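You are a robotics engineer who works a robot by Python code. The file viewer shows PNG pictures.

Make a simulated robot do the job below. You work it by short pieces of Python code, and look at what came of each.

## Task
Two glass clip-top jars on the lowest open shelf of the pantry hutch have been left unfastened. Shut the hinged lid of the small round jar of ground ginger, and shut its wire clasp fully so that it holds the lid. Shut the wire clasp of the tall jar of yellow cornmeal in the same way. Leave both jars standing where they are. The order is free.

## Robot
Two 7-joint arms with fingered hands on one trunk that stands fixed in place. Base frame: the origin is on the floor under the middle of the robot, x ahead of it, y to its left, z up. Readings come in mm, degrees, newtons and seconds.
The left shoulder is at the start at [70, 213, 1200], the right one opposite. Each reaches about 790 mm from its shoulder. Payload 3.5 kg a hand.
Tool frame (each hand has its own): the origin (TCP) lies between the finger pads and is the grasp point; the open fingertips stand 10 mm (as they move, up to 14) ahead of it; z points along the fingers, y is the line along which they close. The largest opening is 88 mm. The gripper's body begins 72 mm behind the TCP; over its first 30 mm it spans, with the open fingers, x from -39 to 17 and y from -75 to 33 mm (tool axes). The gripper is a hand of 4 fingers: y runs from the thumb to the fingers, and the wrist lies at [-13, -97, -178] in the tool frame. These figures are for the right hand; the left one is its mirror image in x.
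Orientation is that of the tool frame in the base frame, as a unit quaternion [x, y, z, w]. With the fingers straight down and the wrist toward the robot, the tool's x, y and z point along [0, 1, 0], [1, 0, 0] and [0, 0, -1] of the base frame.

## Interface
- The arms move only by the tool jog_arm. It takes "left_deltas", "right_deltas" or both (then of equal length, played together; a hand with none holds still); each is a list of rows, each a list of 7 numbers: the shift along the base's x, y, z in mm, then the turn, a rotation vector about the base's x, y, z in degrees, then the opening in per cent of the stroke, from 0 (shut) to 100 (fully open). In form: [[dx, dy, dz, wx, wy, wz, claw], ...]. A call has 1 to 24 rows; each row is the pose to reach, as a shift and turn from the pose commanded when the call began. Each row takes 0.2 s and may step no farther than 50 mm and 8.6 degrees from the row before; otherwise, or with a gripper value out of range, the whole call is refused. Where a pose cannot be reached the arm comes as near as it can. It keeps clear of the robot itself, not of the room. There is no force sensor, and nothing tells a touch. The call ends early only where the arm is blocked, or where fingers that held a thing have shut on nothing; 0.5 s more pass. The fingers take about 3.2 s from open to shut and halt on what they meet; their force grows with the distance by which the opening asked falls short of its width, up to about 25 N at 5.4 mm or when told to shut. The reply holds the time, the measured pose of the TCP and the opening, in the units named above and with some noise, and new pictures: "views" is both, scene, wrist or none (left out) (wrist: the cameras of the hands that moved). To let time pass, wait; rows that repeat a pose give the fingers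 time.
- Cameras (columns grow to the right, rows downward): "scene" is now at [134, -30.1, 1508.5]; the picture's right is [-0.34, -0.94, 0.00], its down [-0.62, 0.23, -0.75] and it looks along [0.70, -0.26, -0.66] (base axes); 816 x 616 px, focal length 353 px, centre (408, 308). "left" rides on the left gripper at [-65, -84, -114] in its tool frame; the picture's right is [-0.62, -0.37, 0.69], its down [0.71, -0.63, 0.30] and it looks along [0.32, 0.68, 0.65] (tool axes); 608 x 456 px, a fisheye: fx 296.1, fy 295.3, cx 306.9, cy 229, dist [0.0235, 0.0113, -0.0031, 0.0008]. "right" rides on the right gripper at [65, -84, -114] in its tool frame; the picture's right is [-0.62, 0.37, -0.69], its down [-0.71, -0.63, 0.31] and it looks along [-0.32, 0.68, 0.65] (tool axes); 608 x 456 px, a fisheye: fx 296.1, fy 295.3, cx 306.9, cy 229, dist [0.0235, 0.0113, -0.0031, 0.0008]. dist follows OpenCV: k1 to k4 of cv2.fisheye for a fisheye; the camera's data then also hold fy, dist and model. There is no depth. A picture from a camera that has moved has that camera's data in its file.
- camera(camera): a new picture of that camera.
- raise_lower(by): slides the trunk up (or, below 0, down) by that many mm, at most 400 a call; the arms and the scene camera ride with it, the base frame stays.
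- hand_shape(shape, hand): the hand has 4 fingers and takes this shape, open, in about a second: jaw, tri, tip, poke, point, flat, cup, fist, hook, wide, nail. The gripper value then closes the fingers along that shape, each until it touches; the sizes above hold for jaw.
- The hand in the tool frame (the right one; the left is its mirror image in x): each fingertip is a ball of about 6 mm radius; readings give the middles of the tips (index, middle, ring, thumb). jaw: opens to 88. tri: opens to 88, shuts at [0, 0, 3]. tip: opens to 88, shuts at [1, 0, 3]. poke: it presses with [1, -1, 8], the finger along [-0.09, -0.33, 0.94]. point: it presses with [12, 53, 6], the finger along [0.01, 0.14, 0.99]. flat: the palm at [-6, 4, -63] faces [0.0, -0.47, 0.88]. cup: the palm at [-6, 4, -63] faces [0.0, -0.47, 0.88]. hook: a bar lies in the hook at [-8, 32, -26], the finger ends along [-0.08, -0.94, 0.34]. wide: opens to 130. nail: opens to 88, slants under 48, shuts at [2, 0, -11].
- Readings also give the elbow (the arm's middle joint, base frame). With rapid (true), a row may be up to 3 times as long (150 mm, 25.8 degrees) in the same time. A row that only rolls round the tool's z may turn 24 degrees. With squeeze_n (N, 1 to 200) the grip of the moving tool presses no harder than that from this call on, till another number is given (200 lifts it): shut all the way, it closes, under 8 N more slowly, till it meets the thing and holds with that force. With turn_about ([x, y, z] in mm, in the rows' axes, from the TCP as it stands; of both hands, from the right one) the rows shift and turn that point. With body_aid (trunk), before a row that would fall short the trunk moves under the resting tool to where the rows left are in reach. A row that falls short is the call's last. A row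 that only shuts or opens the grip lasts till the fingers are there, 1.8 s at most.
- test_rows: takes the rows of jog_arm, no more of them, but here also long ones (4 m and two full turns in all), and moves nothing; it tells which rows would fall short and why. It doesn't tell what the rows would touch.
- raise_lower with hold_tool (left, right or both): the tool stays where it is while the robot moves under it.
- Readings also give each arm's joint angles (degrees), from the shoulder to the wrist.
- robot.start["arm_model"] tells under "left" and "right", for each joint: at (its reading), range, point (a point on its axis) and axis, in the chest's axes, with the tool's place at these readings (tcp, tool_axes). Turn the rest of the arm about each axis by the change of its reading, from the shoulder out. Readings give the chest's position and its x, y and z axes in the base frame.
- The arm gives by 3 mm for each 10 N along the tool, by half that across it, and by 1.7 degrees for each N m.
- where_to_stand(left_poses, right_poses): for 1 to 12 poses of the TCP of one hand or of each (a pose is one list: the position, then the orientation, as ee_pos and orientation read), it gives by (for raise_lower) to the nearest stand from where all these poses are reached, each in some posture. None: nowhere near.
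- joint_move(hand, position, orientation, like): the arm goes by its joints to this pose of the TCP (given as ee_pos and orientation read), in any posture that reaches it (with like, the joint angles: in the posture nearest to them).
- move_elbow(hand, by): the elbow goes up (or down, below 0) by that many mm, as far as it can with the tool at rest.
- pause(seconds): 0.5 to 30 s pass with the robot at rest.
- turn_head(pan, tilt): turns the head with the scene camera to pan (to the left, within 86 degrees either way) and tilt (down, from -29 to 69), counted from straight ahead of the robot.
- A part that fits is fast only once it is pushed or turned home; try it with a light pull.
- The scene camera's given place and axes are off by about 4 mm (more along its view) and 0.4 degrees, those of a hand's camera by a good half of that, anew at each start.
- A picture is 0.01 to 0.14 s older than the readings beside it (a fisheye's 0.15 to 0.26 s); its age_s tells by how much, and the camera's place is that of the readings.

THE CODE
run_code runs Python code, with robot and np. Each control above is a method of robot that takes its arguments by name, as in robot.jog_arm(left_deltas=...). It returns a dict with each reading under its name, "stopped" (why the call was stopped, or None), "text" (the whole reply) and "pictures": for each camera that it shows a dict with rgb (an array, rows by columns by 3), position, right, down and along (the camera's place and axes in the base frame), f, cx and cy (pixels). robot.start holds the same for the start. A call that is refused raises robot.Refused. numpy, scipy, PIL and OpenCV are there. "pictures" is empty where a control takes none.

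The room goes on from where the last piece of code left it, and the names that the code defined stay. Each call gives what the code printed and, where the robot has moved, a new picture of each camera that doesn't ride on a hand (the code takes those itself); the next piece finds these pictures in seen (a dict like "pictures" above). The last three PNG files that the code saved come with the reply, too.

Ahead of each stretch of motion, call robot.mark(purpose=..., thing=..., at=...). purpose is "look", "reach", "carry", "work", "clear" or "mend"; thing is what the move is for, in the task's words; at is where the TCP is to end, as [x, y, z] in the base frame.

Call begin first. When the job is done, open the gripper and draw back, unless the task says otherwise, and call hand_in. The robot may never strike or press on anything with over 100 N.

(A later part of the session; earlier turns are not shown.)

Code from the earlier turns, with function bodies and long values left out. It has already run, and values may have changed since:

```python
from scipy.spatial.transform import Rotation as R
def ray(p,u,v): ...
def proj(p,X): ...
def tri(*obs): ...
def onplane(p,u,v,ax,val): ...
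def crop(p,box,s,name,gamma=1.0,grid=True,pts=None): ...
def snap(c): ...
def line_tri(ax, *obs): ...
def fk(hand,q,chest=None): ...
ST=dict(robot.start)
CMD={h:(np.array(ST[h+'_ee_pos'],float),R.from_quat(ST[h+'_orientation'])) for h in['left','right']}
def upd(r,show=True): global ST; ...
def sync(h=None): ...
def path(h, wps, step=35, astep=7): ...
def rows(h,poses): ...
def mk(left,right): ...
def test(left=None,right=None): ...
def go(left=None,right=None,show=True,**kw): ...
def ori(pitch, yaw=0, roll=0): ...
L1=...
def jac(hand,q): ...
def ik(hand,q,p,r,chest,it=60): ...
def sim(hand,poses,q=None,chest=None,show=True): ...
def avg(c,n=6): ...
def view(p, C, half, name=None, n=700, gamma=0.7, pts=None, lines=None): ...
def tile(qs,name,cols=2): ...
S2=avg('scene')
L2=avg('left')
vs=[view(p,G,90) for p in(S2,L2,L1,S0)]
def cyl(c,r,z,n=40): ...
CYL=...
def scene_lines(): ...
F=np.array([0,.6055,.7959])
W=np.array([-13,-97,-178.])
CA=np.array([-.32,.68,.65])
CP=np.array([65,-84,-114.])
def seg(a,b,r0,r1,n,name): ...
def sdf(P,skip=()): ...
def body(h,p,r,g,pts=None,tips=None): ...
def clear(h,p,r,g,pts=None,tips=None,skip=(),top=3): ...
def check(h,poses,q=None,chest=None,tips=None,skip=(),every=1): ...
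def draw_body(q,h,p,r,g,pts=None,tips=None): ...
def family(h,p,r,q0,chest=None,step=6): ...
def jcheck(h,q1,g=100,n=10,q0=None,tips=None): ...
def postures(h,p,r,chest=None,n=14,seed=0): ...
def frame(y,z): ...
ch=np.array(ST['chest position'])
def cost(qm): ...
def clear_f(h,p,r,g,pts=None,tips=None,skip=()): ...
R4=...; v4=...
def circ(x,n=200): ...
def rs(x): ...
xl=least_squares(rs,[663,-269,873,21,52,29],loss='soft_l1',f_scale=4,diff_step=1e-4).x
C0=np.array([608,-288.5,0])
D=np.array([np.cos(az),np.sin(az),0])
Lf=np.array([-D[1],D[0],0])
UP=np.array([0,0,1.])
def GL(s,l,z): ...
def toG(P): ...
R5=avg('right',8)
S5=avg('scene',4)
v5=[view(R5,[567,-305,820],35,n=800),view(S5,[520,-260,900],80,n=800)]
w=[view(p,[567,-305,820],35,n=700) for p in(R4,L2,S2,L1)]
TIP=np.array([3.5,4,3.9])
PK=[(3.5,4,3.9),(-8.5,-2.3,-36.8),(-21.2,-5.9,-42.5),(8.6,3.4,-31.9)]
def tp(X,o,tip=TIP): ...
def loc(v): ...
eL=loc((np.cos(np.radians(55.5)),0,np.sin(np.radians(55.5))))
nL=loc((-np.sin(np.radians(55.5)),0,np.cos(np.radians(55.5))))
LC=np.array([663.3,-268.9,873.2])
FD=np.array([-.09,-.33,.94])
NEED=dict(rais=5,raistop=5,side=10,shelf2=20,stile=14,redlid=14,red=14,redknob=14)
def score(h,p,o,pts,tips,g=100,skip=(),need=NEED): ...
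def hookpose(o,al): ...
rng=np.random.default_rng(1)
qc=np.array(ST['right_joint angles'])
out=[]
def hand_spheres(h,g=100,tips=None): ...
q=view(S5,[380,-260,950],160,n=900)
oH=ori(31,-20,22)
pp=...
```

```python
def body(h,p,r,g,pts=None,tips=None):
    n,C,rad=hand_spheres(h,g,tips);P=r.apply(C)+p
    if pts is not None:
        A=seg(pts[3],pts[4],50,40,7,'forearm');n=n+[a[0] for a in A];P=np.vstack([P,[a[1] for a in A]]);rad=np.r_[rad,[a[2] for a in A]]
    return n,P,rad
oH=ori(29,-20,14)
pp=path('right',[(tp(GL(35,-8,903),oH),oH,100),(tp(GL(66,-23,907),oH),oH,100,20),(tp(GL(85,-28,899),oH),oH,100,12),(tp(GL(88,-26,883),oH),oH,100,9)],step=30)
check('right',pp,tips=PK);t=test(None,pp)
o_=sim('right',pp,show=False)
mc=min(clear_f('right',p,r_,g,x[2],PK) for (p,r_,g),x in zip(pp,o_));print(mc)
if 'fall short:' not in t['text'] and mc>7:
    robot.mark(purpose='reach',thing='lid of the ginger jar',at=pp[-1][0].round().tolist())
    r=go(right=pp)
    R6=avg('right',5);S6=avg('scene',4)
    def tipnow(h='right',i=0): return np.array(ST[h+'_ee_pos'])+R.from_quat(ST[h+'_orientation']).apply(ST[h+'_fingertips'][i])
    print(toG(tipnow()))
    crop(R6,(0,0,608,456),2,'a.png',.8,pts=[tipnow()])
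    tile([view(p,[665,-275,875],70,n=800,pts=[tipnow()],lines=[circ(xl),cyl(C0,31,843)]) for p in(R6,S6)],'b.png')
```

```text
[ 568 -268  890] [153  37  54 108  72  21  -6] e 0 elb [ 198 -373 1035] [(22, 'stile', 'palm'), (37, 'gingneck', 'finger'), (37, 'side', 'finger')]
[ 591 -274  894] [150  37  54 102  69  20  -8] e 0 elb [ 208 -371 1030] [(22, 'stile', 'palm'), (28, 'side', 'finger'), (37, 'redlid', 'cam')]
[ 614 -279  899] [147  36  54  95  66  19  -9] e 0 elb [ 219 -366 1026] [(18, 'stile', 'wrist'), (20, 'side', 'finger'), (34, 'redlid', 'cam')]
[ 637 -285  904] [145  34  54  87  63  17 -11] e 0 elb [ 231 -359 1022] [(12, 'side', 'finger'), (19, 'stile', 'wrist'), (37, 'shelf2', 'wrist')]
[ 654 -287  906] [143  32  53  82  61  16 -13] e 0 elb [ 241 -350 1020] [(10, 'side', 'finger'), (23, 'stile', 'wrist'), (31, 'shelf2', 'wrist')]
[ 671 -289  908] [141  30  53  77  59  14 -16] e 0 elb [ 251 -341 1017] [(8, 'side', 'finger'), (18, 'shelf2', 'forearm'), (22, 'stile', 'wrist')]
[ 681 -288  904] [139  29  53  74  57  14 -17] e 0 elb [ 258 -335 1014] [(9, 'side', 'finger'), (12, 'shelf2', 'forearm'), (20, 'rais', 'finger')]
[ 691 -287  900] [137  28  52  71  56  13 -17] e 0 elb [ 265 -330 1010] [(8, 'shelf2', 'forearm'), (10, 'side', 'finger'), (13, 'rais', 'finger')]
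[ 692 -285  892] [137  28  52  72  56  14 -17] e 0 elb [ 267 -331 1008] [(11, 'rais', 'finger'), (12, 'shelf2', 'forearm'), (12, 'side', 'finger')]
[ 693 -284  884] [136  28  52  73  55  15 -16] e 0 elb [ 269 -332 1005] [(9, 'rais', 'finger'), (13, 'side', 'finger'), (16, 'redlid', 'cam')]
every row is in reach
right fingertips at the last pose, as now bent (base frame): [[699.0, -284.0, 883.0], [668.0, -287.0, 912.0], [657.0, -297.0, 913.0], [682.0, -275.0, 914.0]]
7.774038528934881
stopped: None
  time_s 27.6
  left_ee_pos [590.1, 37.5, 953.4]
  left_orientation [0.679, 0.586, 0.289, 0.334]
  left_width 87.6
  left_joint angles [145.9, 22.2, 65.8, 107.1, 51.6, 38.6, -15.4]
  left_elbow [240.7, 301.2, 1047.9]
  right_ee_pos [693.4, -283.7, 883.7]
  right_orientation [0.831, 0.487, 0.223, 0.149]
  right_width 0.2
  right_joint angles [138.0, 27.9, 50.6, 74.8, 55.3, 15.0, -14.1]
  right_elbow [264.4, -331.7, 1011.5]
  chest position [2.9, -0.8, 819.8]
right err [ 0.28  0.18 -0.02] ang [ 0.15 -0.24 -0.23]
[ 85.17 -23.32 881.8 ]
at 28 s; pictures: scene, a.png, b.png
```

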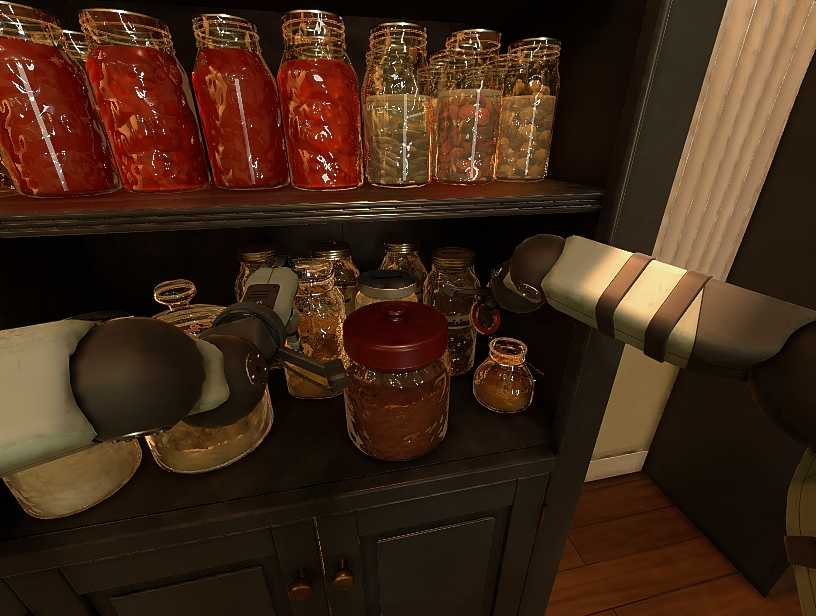

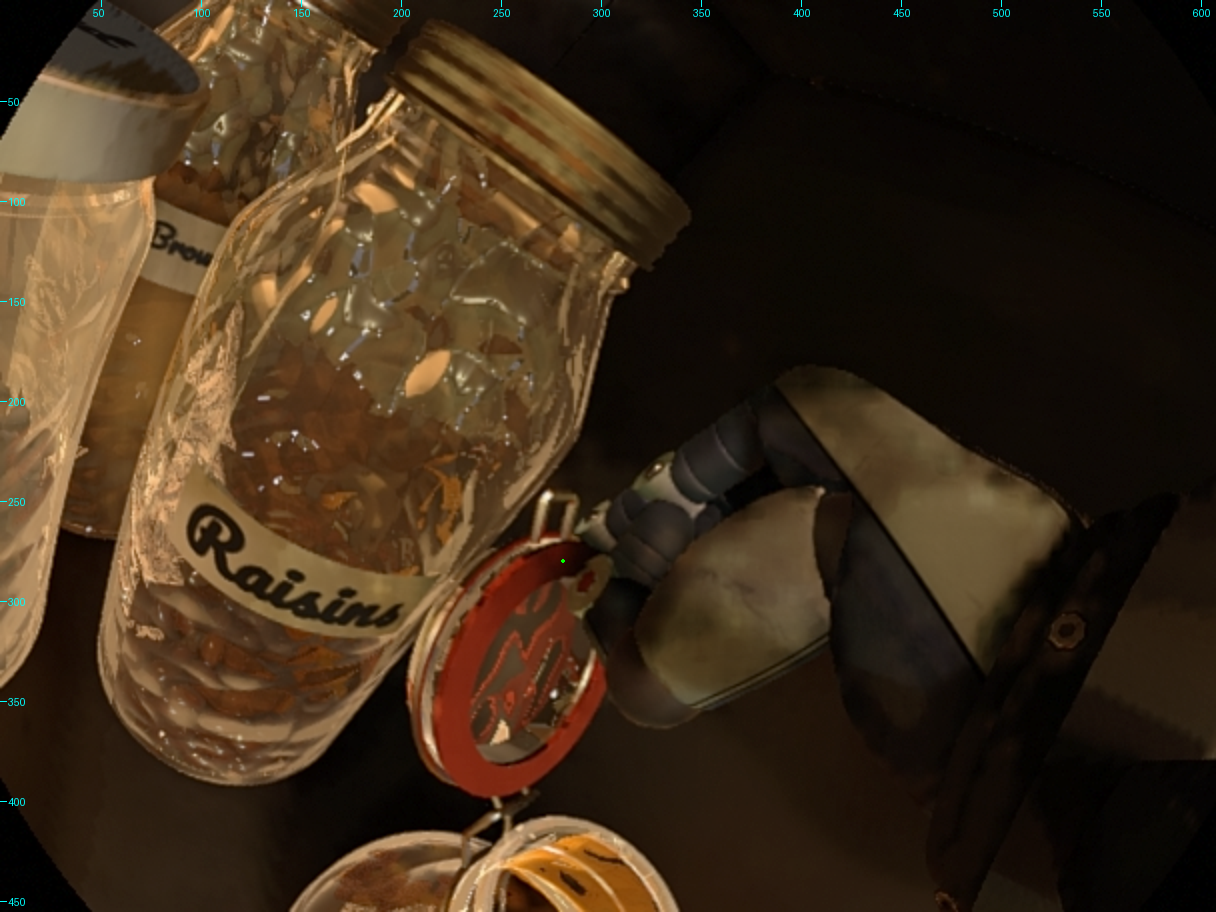

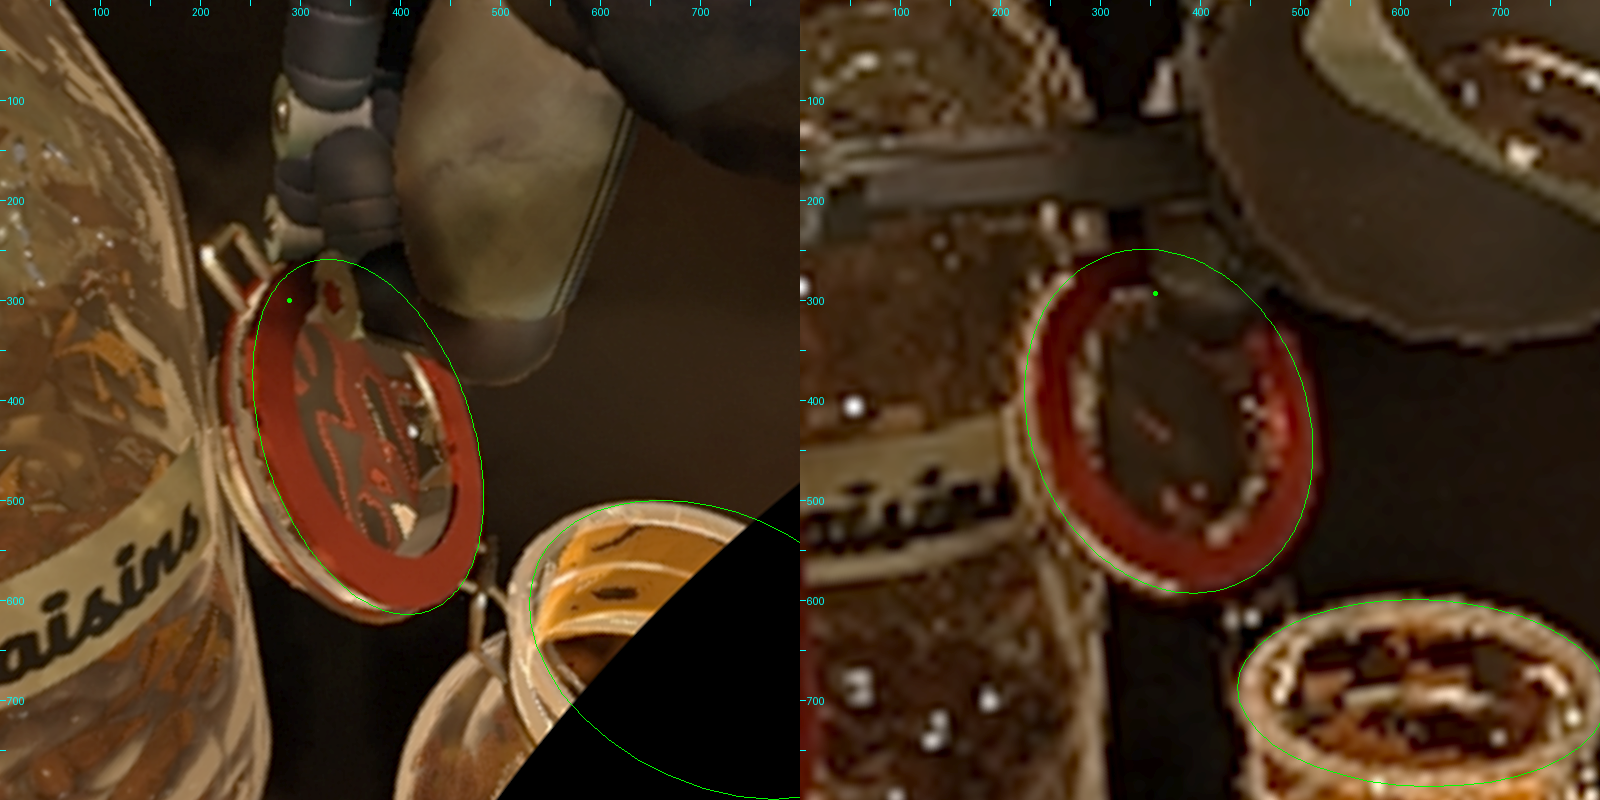

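```python
print(ST['right_fingertips'])
for i in range(4): print(toG(tipnow('right',i)), (tipnow('right',i)-LC)@nL)
# thumb joints: assume tool x about 8 (disc face) / 0 (ball)
Rr=R.from_quat(ST['right_orientation']);Pr=np.array(ST['right_ee_pos'])
for (u,vv,xx) in((294,291,10),(332,345,0),(305,318,0)):
    o,d=ray(R6,u,vv);ot=Rr.inv().apply(o-Pr);dt=Rr.inv().apply(d);k=(xx-ot[0])/dt[0]
    X=o+k*d;print(ot+k*dt,toG(X),(X-LC)@nL,(X-LC)@eL)
crop(R6,(220,200,420,380),7,'a.png',.55)
```

```text
[[2.8, -0.1, 2.9], [-7.9, -3.0, -39.2], [-20.6, -6.0, -46.5], [5.0, -3.1, -35.5]]
[ 85.17 -23.32 881.8 ] -16.971116031929274
[ 56.16 -19.89 914.08] 25.220049276687483
[ 42.21 -24.88 916.07] 37.84712080158683
[ 66.9  -11.84 913.78] 16.203615176416978
[ 10.   -19.91 -26.04] [ 65.91   1.48 898.99] 8.641390897239912 25.35925075783427
[  0.   -40.39 -47.56] [ 37.77  13.58 905.64] 35.60015554645807 14.894625685468508
[  0.   -26.37 -26.97] [ 55.02  -0.54 894.52] 15.084390395742913 15.504508222746543
at 28 s; pictures: a.png
```

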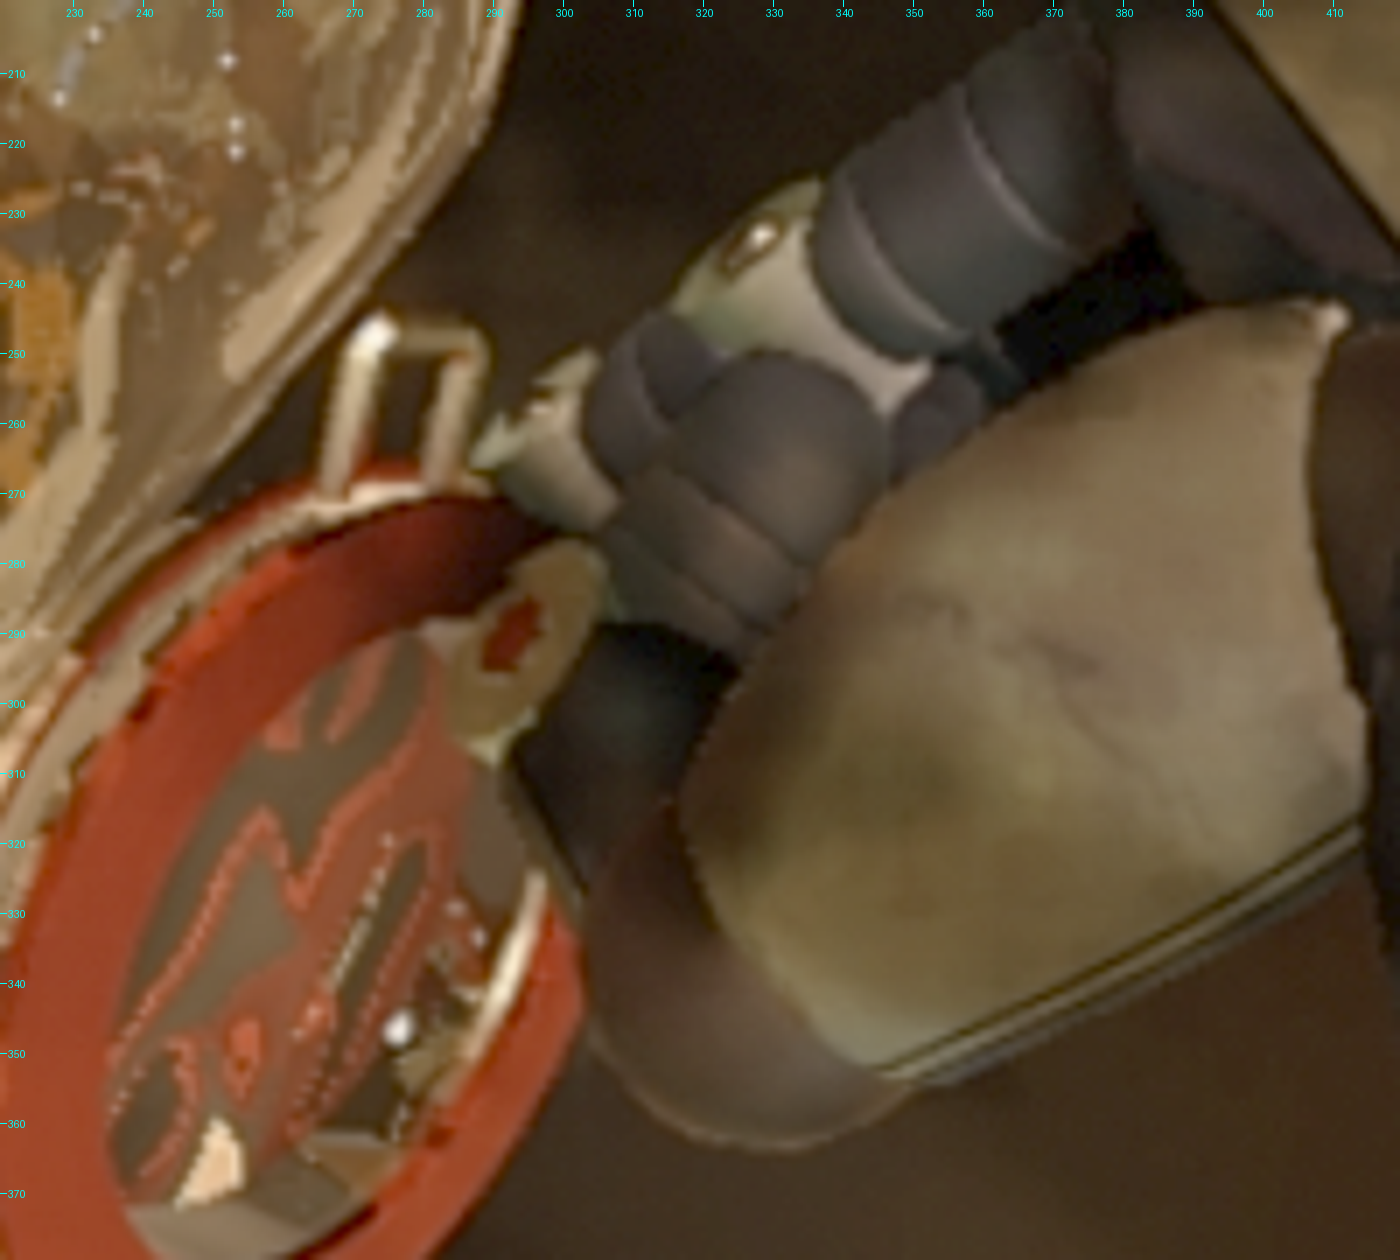

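```python
for (u,vv,xx) in((295,257,11),(326,235,13)):
    o,d=ray(R6,u,vv);ot=Rr.inv().apply(o-Pr);dt=Rr.inv().apply(d);k=(xx-ot[0])/dt[0];print(ot+k*dt)
print('catch',[(toG(x[0]),x[1]) for x in[tri((R6,279,247),(v4[0],130,82),(vs[1],85,62))]])
print('hinge',[(toG(x[0]),x[1]) for x in[tri((R6,257,402),(v4[0],297,372),(vs[0],250,238))]])
TIP=np.array([2.8,-.1,2.9]);PK=[tuple(x) for x in ST['right_fingertips']]
def chain(P,rs,name):
    S=[]
    for i in range(len(P)-1): S+=seg(P[i],P[i+1],rs[i],rs[i+1],6,name)
    return S
FM=chain([TIP,(4,5,-10),(6,14,-25),(10,25,-48)],[6,6.5,7,9],'index')+chain([(0,-36,-48),(3,-20,-26),(5,-3,-35.5)],[9,7.5,6.5],'thumb')+chain([(-7.9,-3,-39),(-8,-7,-26),(-9,8,-18),(-9,25,-48)],[6,6.5,7.5,9],'mid')+chain([(-20.6,-6,-46.5),(-21,-10,-33),(-23,5,-23),(-28,25,-48)],[6,6.5,7.5,9],'ring')
FMn=np.array([x[0] for x in FM]);FMc=np.array([x[1] for x in FM]);FMr=np.array([x[2] for x in FM])
HS,HZ=38.5,845.5
def lid_sdf(P,el):
    G_=toG(P)-[HS,0,HZ];c,s=np.cos(np.radians(el)),np.sin(np.radians(el))
    e=G_[:,0]*c+G_[:,2]*s;n=-G_[:,0]*s+G_[:,2]*c;l=G_[:,1]
    d=np.c_[np.hypot(e-34.5,l)-30.5,np.abs(n+3.5)-5];d1=np.linalg.norm(np.maximum(d,0),axis=1)+np.minimum(d.max(1),0)
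    d=np.c_[np.abs(e-69)-6.5,np.abs(l)-6,np.abs(n+2)-1.5];d2=np.linalg.norm(np.maximum(d,0),axis=1)+np.minimum(d.max(1),0)
    return np.minimum(d1,d2)
def lidsim(poses,el=54):
    for p,o,g in poses:
        P=o.apply(FMc)+p;ix=FMn=='index'
        while (lid_sdf(P[ix],el)-FMr[ix]).min()<0 and el<185: el+=.5
        d=lid_sdf(P,el)-FMr
        print(toG(p+o.apply(TIP)).round(),'el',el,{k:round(d[FMn==k].min(),1) for k in('index','thumb','mid','ring')},clear('right',p,o,100,None,PK,top=2))
def lidpt(el,e,n,l):
    c,s=np.cos(np.radians(el)),np.sin(np.radians(el));return GL(HS+e*c-n*s,l,HZ+e*s+n*c)
wp=[]
for el,e,l,pt in((60,58,-19,30),(68,60,-14,31),(78,62,-9,31),(90,64,-4,30),(105,64,0,29),(120,62,2,29),(135,60,3,29),(150,57,3,29),(165,54,3,29),(178,50,3,29)):
    o=ori(pt,-20,14);wp.append((tp(lidpt(el,e,-14.5,l),o,TIP),o,100))
lidsim(path('right',wp,step=8))
```

```text
[ 11.     3.5  -13.78]
[ 13.     8.95 -33.29]
catch [(array([ 84.24,   0.33, 905.2 ]), [0.9, 0.3, 1.0])]
hinge [(array([ 39.58,  -2.29, 843.64]), [1.4, 1.1, 2.5])]
[ 82. -21. 885.] el 60.0 {'index': np.float64(0.1), 'thumb': np.float64(1.5), 'mid': np.float64(2.5), 'ring': np.float64(11.8)} [(11, 'rais', 'finger'), (14, 'side', 'finger')]
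[ 80. -19. 888.] el 64.0 {'index': np.float64(0.2), 'thumb': np.float64(1.0), 'mid': np.float64(2.3), 'ring': np.float64(11.3)} [(12, 'rais', 'finger'), (16, 'side', 'finger')]
[ 77. -17. 892.] el 68.0 {'index': np.float64(0.3), 'thumb': np.float64(0.8), 'mid': np.float64(2.5), 'ring': np.float64(11.0)} [(14, 'rais', 'finger'), (17, 'side', 'finger')]
[ 74. -14. 896.] el 71.0 {'index': np.float64(0.1), 'thumb': np.float64(1.4), 'mid': np.float64(3.7), 'ring': np.float64(11.7)} [(15, 'rais', 'finger'), (19, 'side', 'finger')]
[ 70. -11. 899.] el 75.5 {'index': np.float64(0.2), 'thumb': np.float64(2.4), 'mid': np.float64(3.9), 'ring': np.float64(12.4)} [(19, 'rais', 'finger'), (20, 'side', 'finger')]
[ 66.  -9. 903.] el 79.5 {'index': np.float64(0.0), 'thumb': np.float64(3.7), 'mid': np.float64(2.2), 'ring': np.float64(13.7)} [(21, 'side', 'finger'), (23, 'rais', 'finger')]
[ 59.  -7. 906.] el 85.0 {'index': np.float64(0.1), 'thumb': np.float64(4.7), 'mid': np.float64(0.9), 'ring': np.float64(14.3)} [(21, 'side', 'finger'), (28, 'rais', 'finger')]
[ 53.  -4. 910.] el 90.5 {'index': np.float64(0.2), 'thumb': np.float64(6.6), 'mid': np.float64(1.5), 'ring': np.float64(12.7)} [(21, 'side', 'finger'), (28, 'shelf2', 'wrist')]
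[ 47.  -3. 910.] el 95.5 {'index': np.float64(0.2), 'thumb': np.float64(7.4), 'mid': np.float64(1.7), 'ring': np.float64(11.6)} [(20, 'side', 'finger'), (27, 'shelf2', 'wrist')]
[ 42.  -1. 911.] el 100.5 {'index': np.float64(0.4), 'thumb': np.float64(8.7), 'mid': np.float64(2.5), 'ring': np.float64(10.9)} [(19, 'side', 'finger'), (28, 'shelf2', 'wrist')]
[ 36.  -0. 911.] el 105.0 {'index': np.float64(0.0), 'thumb': np.float64(10.5), 'mid': np.float64(3.8), 'ring': np.float64(11.1)} [(18, 'side', 'finger'), (26, 'stile', 'wrist')]
[ 31.   1. 910.] el 110.0 {'index': np.float64(0.0), 'thumb': np.float64(10.8), 'mid': np.float64(3.8), 'ring': np.float64(10.5)} [(17, 'side', 'finger'), (23, 'stile', 'wrist')]
[ 25.   1. 908.] el 115.5 {'index': np.float64(0.5), 'thumb': np.float64(11.5), 'mid': np.float64(4.6), 'ring': np.float64(10.3)} [(16, 'side', 'finger'), (20, 'stile', 'wrist')]
[ 20.   2. 906.] el 120.0 {'index': np.float64(0.0), 'thumb': np.float64(12.6), 'mid': np.float64(5.6), 'ring': np.float64(10.9)} [(15, 'side', 'finger'), (16, 'stile', 'wrist')]
[ 15.   2. 904.] el 125.0 {'index': np.float64(0.0), 'thumb': np.float64(12.8), 'mid': np.float64(6.2), 'ring': np.float64(10.7)} [(14, 'side', 'finger'), (14, 'stile', 'wrist')]
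[ 11.   3. 901.] el 130.5 {'index': np.float64(0.5), 'thumb': np.float64(13.4), 'mid': np.float64(7.8), 'ring': np.float64(11.0)} [(11, 'stile', 'wrist'), (12, 'side', 'finger')]
[  6.   3. 898.] el 135.0 {'index': np.float64(0.0), 'thumb': np.float64(14.3), 'mid': np.float64(8.9), 'ring': np.float64(11.7)} [(9, 'stile', 'wrist'), (11, 'side', 'finger')]
[  1.   3. 892.] el 142.5 {'index': np.float64(0.1), 'thumb': np.float64(14.7), 'mid': np.float64(10.3), 'ring': np.float64(12.1)} [(7, 'stile', 'wrist'), (9, 'side', 'finger')]
[ -4.   3. 887.] el 150.0 {'index': np.float64(0.0), 'thumb': np.float64(16.0), 'mid': np.float64(12.6), 'ring': np.float64(13.7)} [(5, 'stile', 'wrist'), (8, 'side', 'finger')]
[ -7.   3. 880.] el 157.5 {'index': np.float64(0.1), 'thumb': np.float64(17.3), 'mid': np.float64(13.7), 'ring': np.float64(15.3)} [(4, 'stile', 'wrist'), (7, 'side', 'finger')]
[-10.   3. 873.] el 165.0 {'index': np.float64(0.0), 'thumb': np.float64(18.8), 'mid': np.float64(14.8), 'ring': np.float64(17.7)} [(3, 'stile', 'palm'), (5, 'side', 'finger')]
[-10.   3. 868.] el 171.5 {'index': np.float64(0.1), 'thumb': np.float64(18.4), 'mid': np.float64(15.8), 'ring': np.float64(19.8)} [(2, 'stile', 'palm'), (5, 'side', 'finger')]
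[-11.   3. 862.] el 178.0 {'index': np.float64(0.0), 'thumb': np.float64(18.6), 'mid': np.float64(17.1), 'ring': np.float64(20.7)} [(2, 'stile', 'palm'), (5, 'side', 'finger')]
at 28 s; pictures: none, as the robot has not moved
```

```python
out=[];qc=np.array(ST['right_joint angles'])
for pt in(12,18,24,30,38):
  for yw in(-22,-28,-34,-40):
    for rl in(-5,5,15,25):
        o=ori(pt,yw,rl);p=tp(GL(-6,5,860),o,TIP);q,e,pts=ik('right',qc,p,o,ch,150)
        if e<1: out.append((score('right',p,o,pts,PK,skip=('gingneck',)),(pt,yw,rl),np.round(q),clear('right',p,o,100,pts,PK,skip=('gingneck',),top=4)))
out.sort(key=lambda x:-x[0])
for x in out[:10]: print(*x)
```

```text
5.497651222396463 (38, -22, -5) [149.  35.  45. 108.  64.  33. -11.] [(19, 'stile', 'palm'), (24, 'red', 'cam'), (26, 'side', 'finger'), (27, 'redlid', 'cam')]
5.432880863851949 (30, -22, -5) [149.  35.  47. 102.  65.  22. -16.] [(19, 'stile', 'wrist'), (23, 'redlid', 'cam'), (23, 'side', 'finger'), (32, 'red', 'cam')]
5.115614296678835 (12, -28, -5) [145.  27.  50.  80.  72.  -2. -23.] [(16, 'side', 'finger'), (19, 'redlid', 'cam'), (24, 'stile', 'wrist'), (25, 'shelf2', 'wrist')]
2.6070192247195365 (24, -22, -5) [148.  34.  48.  96.  65.  14. -20.] [(17, 'stile', 'wrist'), (21, 'redlid', 'cam'), (21, 'side', 'finger'), (41, 'red', 'cam')]
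2.334388745442304 (12, -22, -5) [146.  30.  49.  83.  68.  -2. -28.] [(16, 'side', 'finger'), (16, 'stile', 'wrist'), (27, 'shelf2', 'wrist'), (28, 'redlid', 'cam')]
2.093165976704256 (18, -28, 5) [145.  30.  51.  89.  73.   8.  -9.] [(12, 'side', 'finger'), (17, 'redlid', 'cam'), (19, 'stile', 'wrist'), (42, 'ging3', 'finger')]
1.7093255679490227 (24, -40, 25) [143.  25.  53.  91.  84.  15.  28.] [(12, 'side', 'finger'), (16, 'redlid', 'cam'), (28, 'stile', 'palm'), (41, 'redknob', 'cam')]
1.6047620253827972 (18, -40, 15) [142.  24.  54.  83.  84.   8.  11.] [(12, 'side', 'finger'), (19, 'redlid', 'cam'), (33, 'stile', 'palm'), (36, 'shelf2', 'forearm')]
1.3146314913932642 (18, -22, -5) [147.  32.  49.  90.  67.   6. -24.] [(15, 'stile', 'wrist'), (18, 'side', 'finger'), (22, 'redlid', 'cam'), (42, 'ging3', 'finger')]
0.27772908510985417 (12, -34, 5) [143.  25.  52.  78.  78.   0.  -9.] [(10, 'side', 'finger'), (23, 'redlid', 'cam'), (25, 'shelf2', 'forearm'), (27, 'stile', 'wrist')]
at 28 s; pictures: none, as the robot has not moved
```

```python
wp=[]
for el,e,l,pt,rl in((60,59,-19,30,14),(68,61,-14,31,14),(78,64,-9,31,14),(90,66,-4,30,13),(108,65,0,29,9)):
    o=ori(pt,-20,rl);wp.append((tp(lidpt(el,e,-14.5,l),o,TIP),o,100))
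pp=path('right',wp,step=8);t=test(None,pp)
if 'fall short:' not in t['text']:
    robot.mark(purpose='work',thing='hinged lid of the ginger jar',at=tp(GL(-8,3,861),ori(29,-22,-5),TIP).round().tolist())
    r=go(right=pp);print(ST['right_fingertips'],toG(tipnow()))
    R7=avg('right',4);S7=avg('scene',4)
    crop(R7,(0,0,608,456),2,'a.png',.7,pts=[tipnow()])
    tile([view(p,[625,-283,865],75,n=800,pts=[tipnow()],lines=[cyl(C0,31,843)]) for p in(R7,S7)],'b.png')
```

```text
every row is in reach
right fingertips at the last pose, as now bent (base frame): [[637.0, -277.0, 912.0], [610.0, -282.0, 945.0], [600.0, -292.0, 948.0], [618.0, -270.0, 944.0]]
stopped: None
  time_s 30.5
  left_ee_pos [591.0, 38.7, 954.7]
  left_orientation [0.679, 0.586, 0.289, 0.334]
  left_width 87.6
  left_joint angles [145.9, 22.2, 65.8, 107.0, 51.5, 38.6, -15.4]
  left_elbow [240.7, 301.2, 1047.9]
  right_ee_pos [634.6, -279.5, 914.2]
  right_orientation [0.818, 0.514, 0.194, 0.172]
  right_width 0.2
  right_joint angles [147.0, 32.0, 53.0, 86.9, 64.1, 15.0, -14.7]
  right_elbow [228.2, -351.2, 1029.6]
  chest position [2.6, -0.7, 819.8]
right err [-1.2   0.34  0.24] ang [-0.26 -0.21 -0.01]
[[2.6, -1.9, 2.4], [-7.9, -3.0, -39.2], [-20.6, -6.0, -46.5], [4.8, -2.5, -34.7]] [ 29.78   1.87 911.57]
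at 30 s; pictures: scene, a.png, b.png
```

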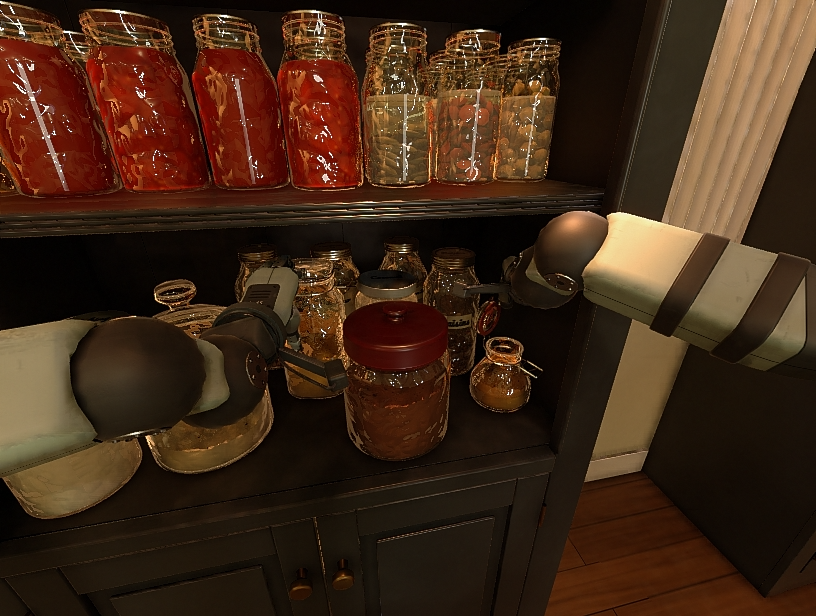

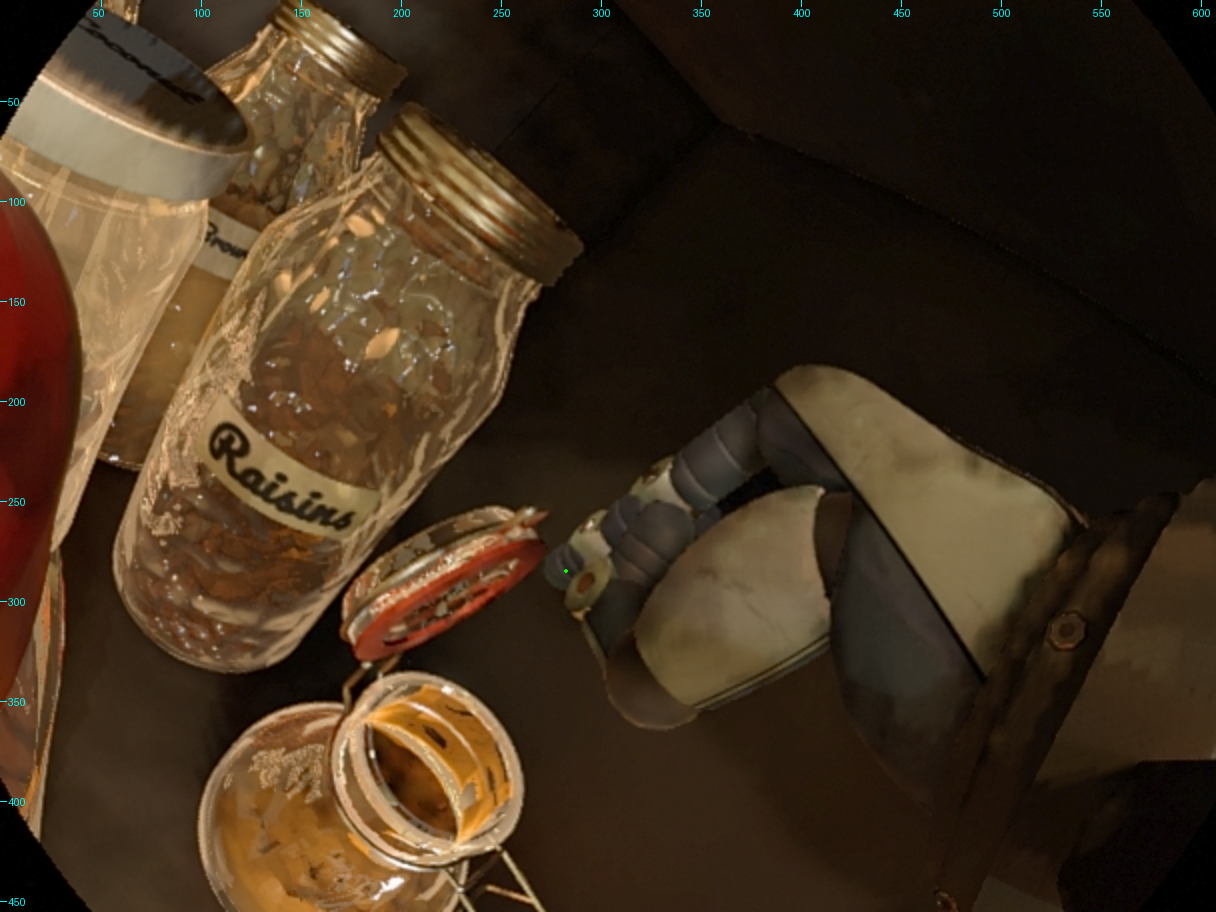

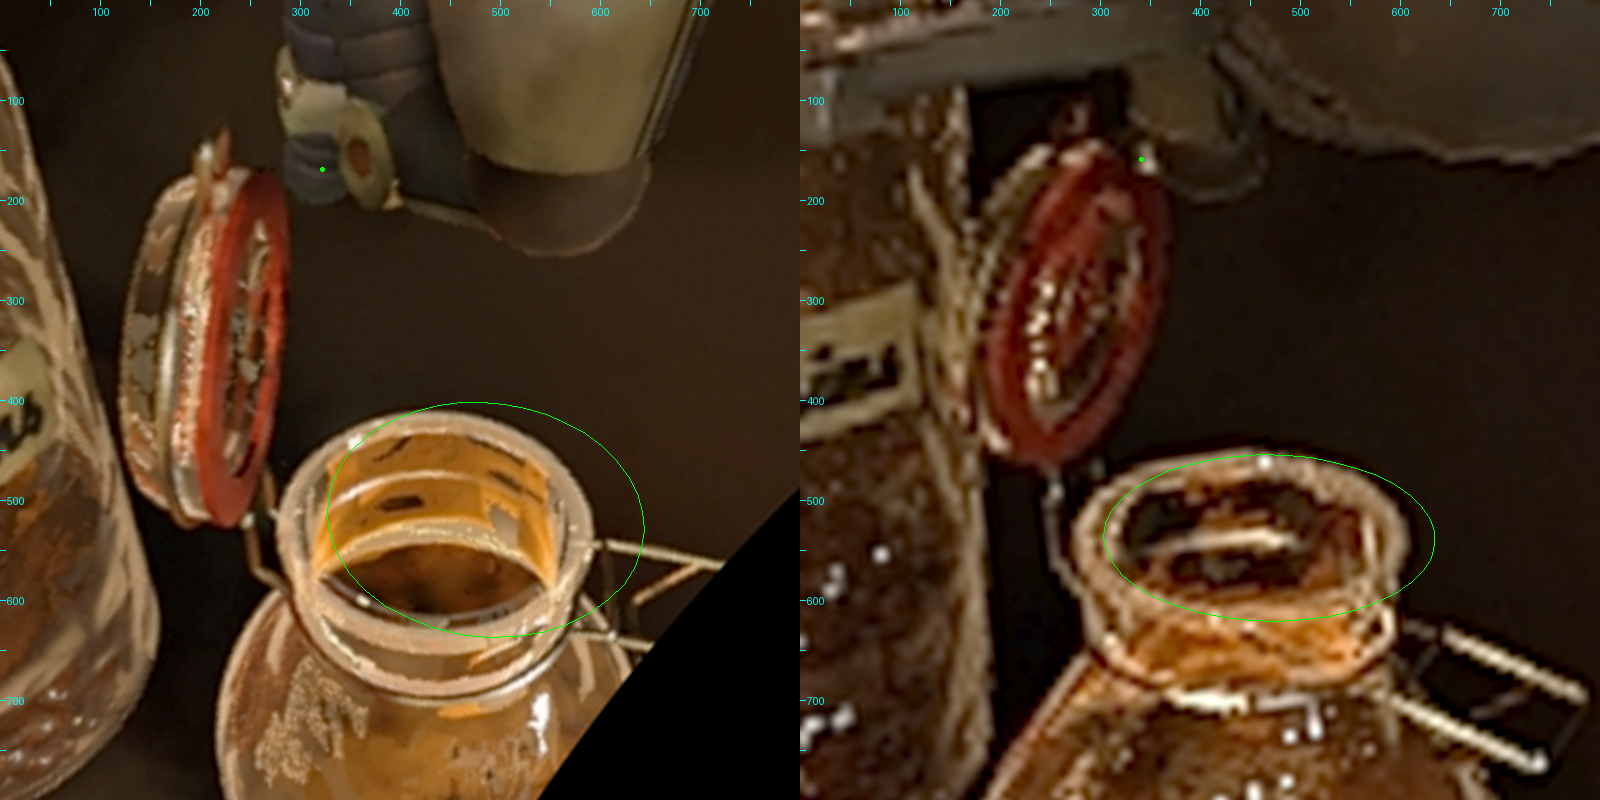

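```python
v7=[view(p,[625,-283,865],75,n=800) for p in(R7,S7)]
print('mouth',tri((v7[0],436,530),(v7[1],441,537)), onplane(v7[0],436,528,2,843),onplane(v7[1],441,537,2,843))
print('far tip',onplane(v7[1],784,697,2,817.5),'near tip',onplane(v7[1],741,765,2,817.5),'far base',onplane(v7[1],645,636,2,822.7),onplane(v7[0],608,546,2,822.7),'near base',onplane(v7[0],612,638,2,822.7))
print('catch',tri((v7[0],214,138),(v7[1],268,100)))
def jar_lines(c,azd,el,cl=100):
    a=np.radians(azd);d=np.array([np.cos(a),np.sin(a),0]);l=np.array([-d[1],d[0],0]);c=np.array([c[0],c[1],0])
    g=lambda s,ll,z:c+s*d+ll*l+z*UP
    ce,se=np.cos(np.radians(el)),np.sin(np.radians(el))
    lp=lambda e,n,ll:g(36.5+e*ce-n*se,ll,846+e*se+n*ce)
    t=np.linspace(0,2*np.pi,40)
    Ls=[cyl(c,31,842),[lp(35+30.3*np.cos(x),3,30.3*np.sin(x)) for x in t],[lp(35+25*np.cos(x),-11,25*np.sin(x)) for x in t],[lp(66,-2,4),lp(74,-2,4),lp(74,-2,-4),lp(66,-2,-4)]]
    cc,sc=np.cos(np.radians(cl)),np.sin(np.radians(cl))
    cp=lambda e,n,ll:g(-35.5-e*sc-n*cc,ll,822.7+e*cc-n*sc)
    Ls+=[[cp(0,0,11.5),cp(30.5,0,11.5),cp(30.5,0,-11.5),cp(0,0,-11.5),cp(0,0,11.5)],[cp(22,0,11.5),cp(10,13.5,10),cp(10,13.5,-10),cp(22,0,-11.5)]]
    return Ls
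tile([view(p,[615,-285,860],75,n=800,lines=jar_lines((611,-282.5),40,86)) for p in(R7,S7)]+[view(p,[615,-285,860],75,n=800,lines=jar_lines((610,-290),21,53)) for p in(R5,S2)],'a.png')
```

```text
mouth (array([ 614.14, -283.54,  838.83]), [2.6, 2.6]) [ 611.87 -277.77  843.  ] [ 609.72 -283.37  843.  ]
far tip [ 565.4  -332.01  817.5 ] near tip [ 550.55 -312.38  817.5 ] far base [ 589.04 -316.18  822.7 ] [ 590.18 -311.66  822.7 ] near base [ 577.74 -291.29  822.7 ]
catch (array([ 650.91, -268.95,  917.07]), [1.9, 1.9])
at 30 s; pictures: a.png
```

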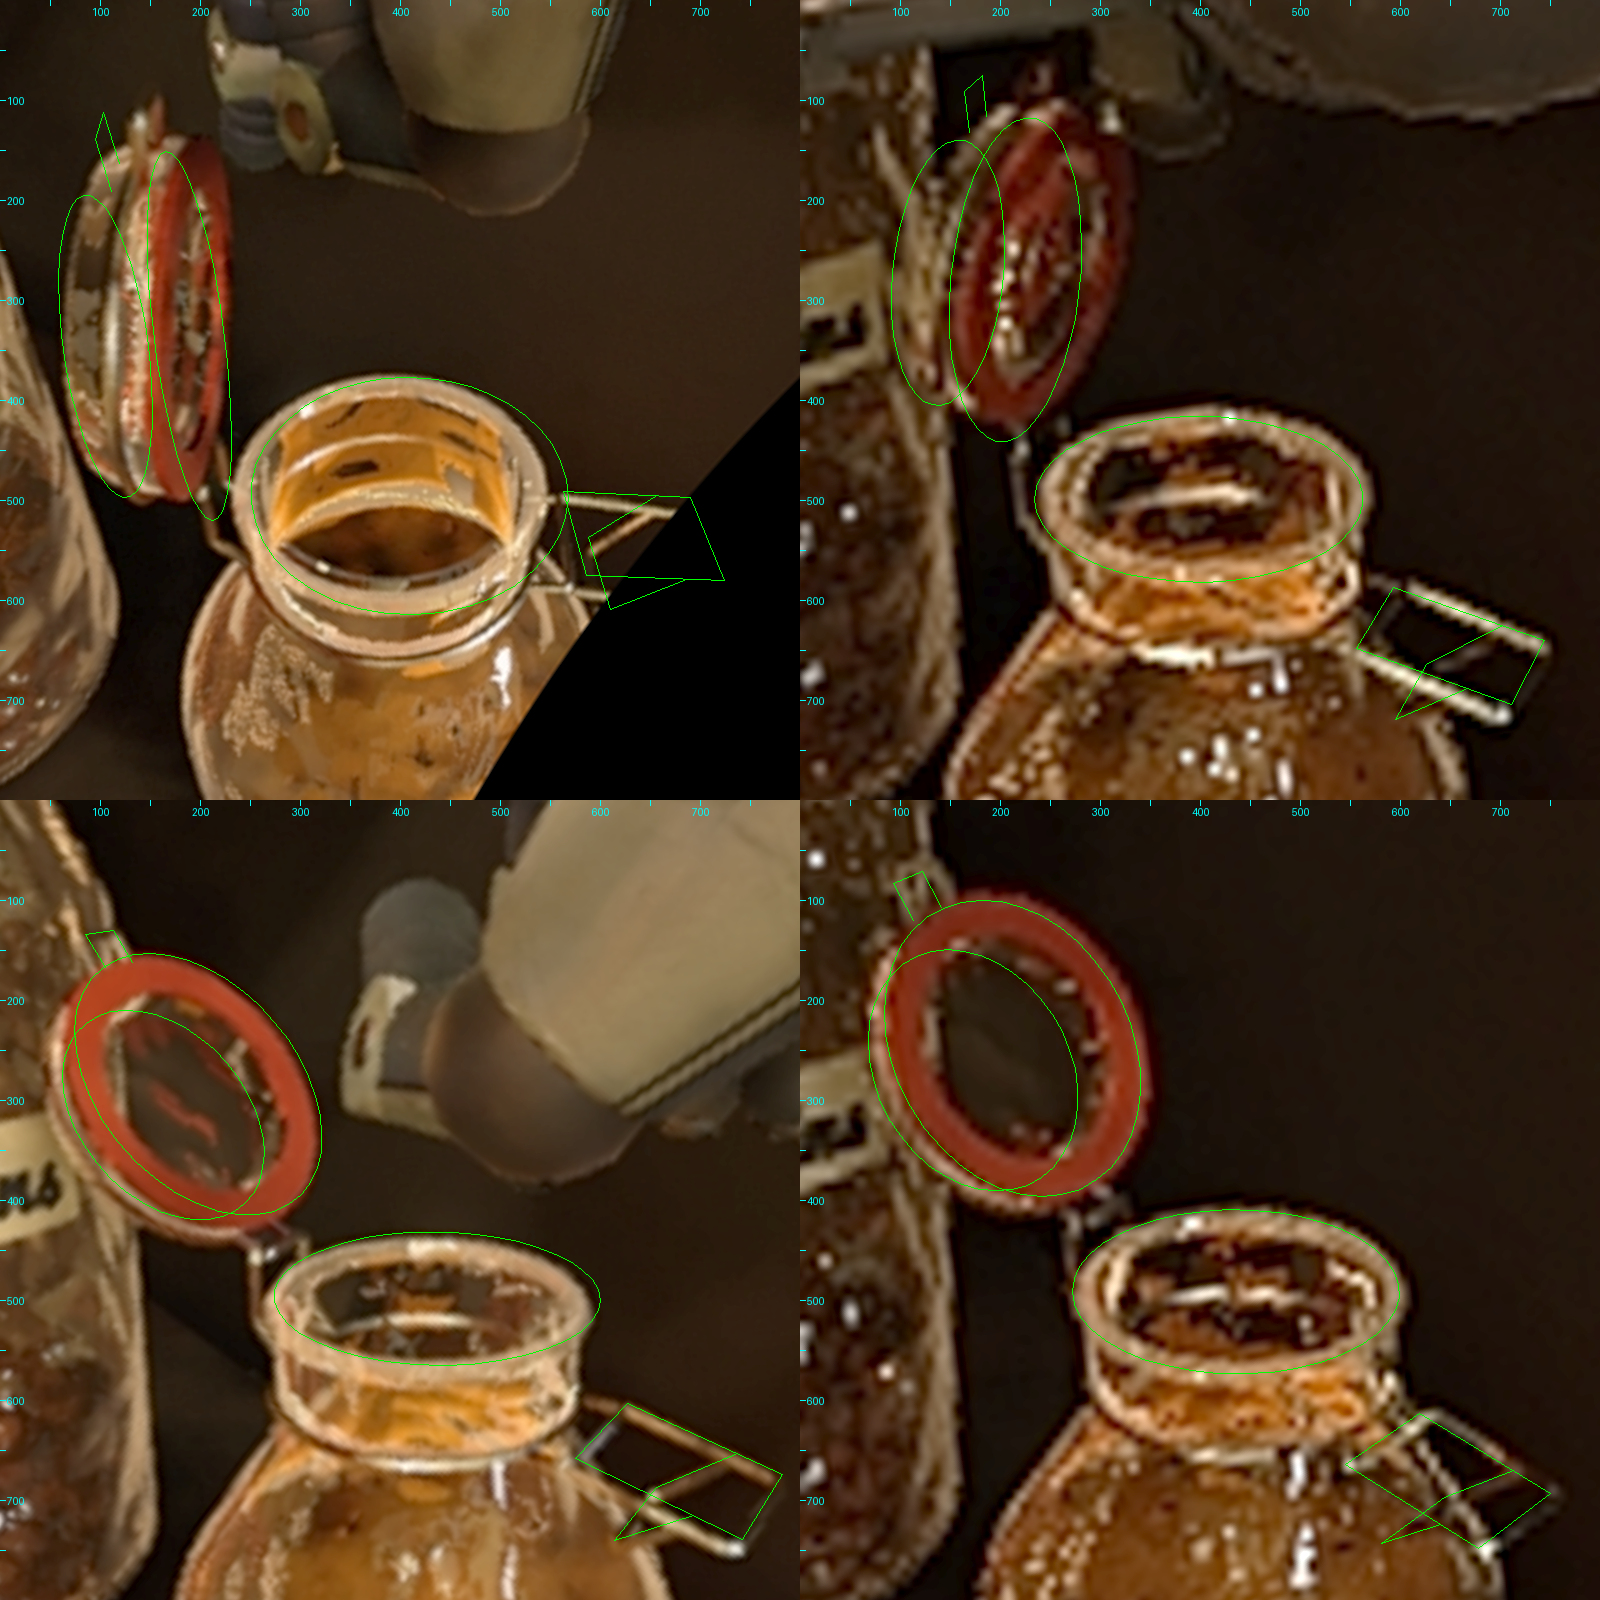

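```python
def setG(c,azd):
    global C0,D,Lf
    C0=np.array([c[0],c[1],0.]);a=np.radians(azd);D=np.array([np.cos(a),np.sin(a),0]);Lf=np.array([-D[1],D[0],0])
    for k in('ging','ging2','ging3','gingneck'): CYL[k]=((c[0],c[1]),)+CYL[k][1:]
setG((614,-281),35);HS,HZ=37,846
tile([view(p,[615,-285,860],75,n=800,lines=jar_lines(C0,35,94)) for p in(R7,S7)],'a.png')
def lid_sdf(P,el):
    G_=toG(P)-[HS,0,HZ];c,s=np.cos(np.radians(el)),np.sin(np.radians(el))
    e=G_[:,0]*c+G_[:,2]*s;n=-G_[:,0]*s+G_[:,2]*c;l=G_[:,1]
    f=lambda d:np.linalg.norm(np.maximum(d,0),axis=1)+np.minimum(d.max(1),0)
    return np.minimum.reduce([f(np.c_[np.hypot(e-36,l)-30.5,np.abs(n+1)-4]),f(np.c_[np.hypot(e-36,l)-27,np.abs(n+6)-6]),f(np.c_[np.abs(e-69)-6.5,np.abs(l)-6,np.abs(n+2)-1.5])])
TIP=np.array(ST['right_fingertips'][0])
o1=ori(27,-20,6);oE=ori(29,-22,-5)
wa=[(tp(GL(24,-13,922),o1,TIP),o1,100),(tp(GL(46,-13,922),o1,TIP),o1,100),(tp(GL(57,-2,916),o1,TIP),o1,100),(tp(GL(55,6,907),o1,TIP),o1,100)]
wb=[]
for el,e,l in((100,59,6),(112,58,6),(125,57,5),(140,55,4),(155,52,3),(168,50,2),(177,48,2)):
    t_=(el-100)/77;o=ori(27+2*t_,-20-2*t_,6-11*t_);wb.append((tp(lidpt(el,e,-18,l),o,TIP),o,100))
pp=path('right',wa+wb,step=12)
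lidsim(pp,94);check('right',pp,tips=PK,every=2)
```

```text
[ 24. -13. 922.] el 94 {'index': np.float64(5.1), 'thumb': np.float64(23.4), 'mid': np.float64(25.4), 'ring': np.float64(38.1)} [(7, 'shelf2', 'wrist'), (21, 'side', 'finger')]
[ 35. -13. 922.] el 94 {'index': np.float64(2.5), 'thumb': np.float64(15.5), 'mid': np.float64(19.6), 'ring': np.float64(30.4)} [(4, 'shelf2', 'wrist'), (27, 'side', 'finger')]
[ 46. -13. 922.] el 94 {'index': np.float64(8.6), 'thumb': np.float64(11.1), 'mid': np.float64(16.3), 'ring': np.float64(24.3)} [(2, 'shelf2', 'wrist'), (29, 'rais', 'finger')]
[ 52.  -8. 919.] el 94 {'index': np.float64(7.4), 'thumb': np.float64(10.3), 'mid': np.float64(12.2), 'ring': np.float64(17.4)} [(5, 'shelf2', 'wrist'), (25, 'rais', 'finger')]
[ 57.  -2. 916.] el 94 {'index': np.float64(9.2), 'thumb': np.float64(12.8), 'mid': np.float64(9.9), 'ring': np.float64(11.6)} [(8, 'shelf2', 'wrist'), (20, 'rais', 'finger')]
[ 56.   2. 912.] el 94 {'index': np.float64(6.7), 'thumb': np.float64(14.0), 'mid': np.float64(5.3), 'ring': np.float64(6.4)} [(13, 'shelf2', 'wrist'), (21, 'rais', 'finger')]
[ 55.   6. 907.] el 94 {'index': np.float64(5.3), 'thumb': np.float64(13.5), 'mid': np.float64(1.1), 'ring': np.float64(2.1)} [(17, 'shelf2', 'wrist'), (22, 'rais', 'finger')]
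[ 44.   6. 907.] el 99.0 {'index': np.float64(0.1), 'thumb': np.float64(14.2), 'mid': np.float64(0.7), 'ring': np.float64(4.9)} [(19, 'shelf2', 'wrist'), (31, 'rais', 'finger')]
[ 38.   6. 907.] el 105.0 {'index': np.float64(0.1), 'thumb': np.float64(14.6), 'mid': np.float64(2.1), 'ring': np.float64(5.3)} [(21, 'shelf2', 'wrist'), (36, 'redlid', 'cam')]
[ 32.   6. 907.] el 111.0 {'index': np.float64(0.2), 'thumb': np.float64(15.4), 'mid': np.float64(4.4), 'ring': np.float64(6.9)} [(23, 'shelf2', 'wrist'), (34, 'redlid', 'cam')]
[ 26.   6. 905.] el 117.5 {'index': np.float64(0.1), 'thumb': np.float64(15.6), 'mid': np.float64(6.3), 'ring': np.float64(8.0)} [(27, 'shelf2', 'wrist'), (32, 'redlid', 'cam')]
[ 19.   5. 903.] el 124.0 {'index': np.float64(0.2), 'thumb': np.float64(16.4), 'mid': np.float64(8.9), 'ring': np.float64(10.1)} [(30, 'redlid', 'cam'), (31, 'shelf2', 'wrist')]
[ 13.   5. 899.] el 131.5 {'index': np.float64(0.1), 'thumb': np.float64(16.5), 'mid': np.float64(11.4), 'ring': np.float64(11.9)} [(26, 'redlid', 'cam'), (32, 'side', 'finger')]
[  6.   4. 895.] el 139.0 {'index': np.float64(0.1), 'thumb': np.float64(17.3), 'mid': np.float64(13.9), 'ring': np.float64(15.0)} [(24, 'redlid', 'cam'), (28, 'stile', 'wrist')]
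[  2.   4. 890.] el 146.5 {'index': np.float64(0.1), 'thumb': np.float64(16.4), 'mid': np.float64(14.3), 'ring': np.float64(17.6)} [(21, 'redlid', 'cam'), (25, 'stile', 'wrist')]
[ -3.   3. 884.] el 154.5 {'index': np.float64(0.4), 'thumb': np.float64(16.4), 'mid': np.float64(16.0), 'ring': np.float64(21.7)} [(20, 'redlid', 'cam'), (23, 'stile', 'wrist')]
[ -8.   2. 874.] el 167.5 {'index': np.float64(0.2), 'thumb': np.float64(16.3), 'mid': np.float64(18.8), 'ring': np.float64(24.0)} [(18, 'redlid', 'cam'), (20, 'stile', 'wrist')]
[-10.   2. 866.] el 176.5 {'index': np.float64(0.1), 'thumb': np.float64(16.6), 'mid': np.float64(21.0), 'ring': np.float64(25.8)} [(14, 'gingneck', 'finger'), (18, 'redlid', 'cam')]
[ 641 -281  925] [146  29  53  80  63  10 -21] e 0 elb [ 233 -337 1033] [(7, 'shelf2', 'wrist'), (21, 'side', 'finger'), (27, 'stile', 'wrist')]
[ 659 -268  925] [143  25  53  74  62   9 -22] e 0 elb [ 248 -319 1032] [(2, 'shelf2', 'wrist'), (29, 'rais', 'finger'), (33, 'raistop', 'finger')]
[ 661 -253  919] [142  24  53  74  63   9 -20] e 0 elb [ 253 -310 1031] [(8, 'shelf2', 'wrist'), (20, 'rais', 'finger'), (25, 'raistop', 'finger')]
[ 655 -247  910] [142  24  53  78  64  11 -17] e 0 elb [ 252 -313 1031] [(17, 'shelf2', 'wrist'), (22, 'rais', 'finger'), (30, 'raistop', 'finger')]
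[ 641 -257  910] [145  27  53  82  64  12 -17] e 0 elb [ 241 -326 1033] [(21, 'shelf2', 'wrist'), (36, 'redlid', 'cam'), (37, 'rais', 'finger')]
[ 631 -265  908] [146  29  53  86  65  13 -18] e 0 elb [ 234 -335 1034] [(27, 'shelf2', 'wrist'), (32, 'redlid', 'cam'), (39, 'side', 'finger')]
[ 621 -273  902] [147  31  52  89  66  14 -18] e 0 elb [ 227 -345 1034] [(26, 'redlid', 'cam'), (32, 'side', 'finger'), (32, 'stile', 'wrist')]
[ 613 -280  893] [148  33  51  93  66  16 -18] e 0 elb [ 222 -353 1032] [(21, 'redlid', 'cam'), (25, 'stile', 'wrist'), (27, 'side', 'finger')]
[ 606 -286  877] [148  34  50  97  66  19 -19] e 0 elb [ 220 -361 1029] [(18, 'redlid', 'cam'), (20, 'stile', 'wrist'), (22, 'gingneck', 'finger')]
[ 604 -287  870] [148  35  50  99  66  20 -19] e 0 elb [ 220 -362 1027] [(14, 'gingneck', 'finger'), (18, 'redlid', 'cam'), (20, 'stile', 'wrist')]
at 30 s; pictures: a.png
```

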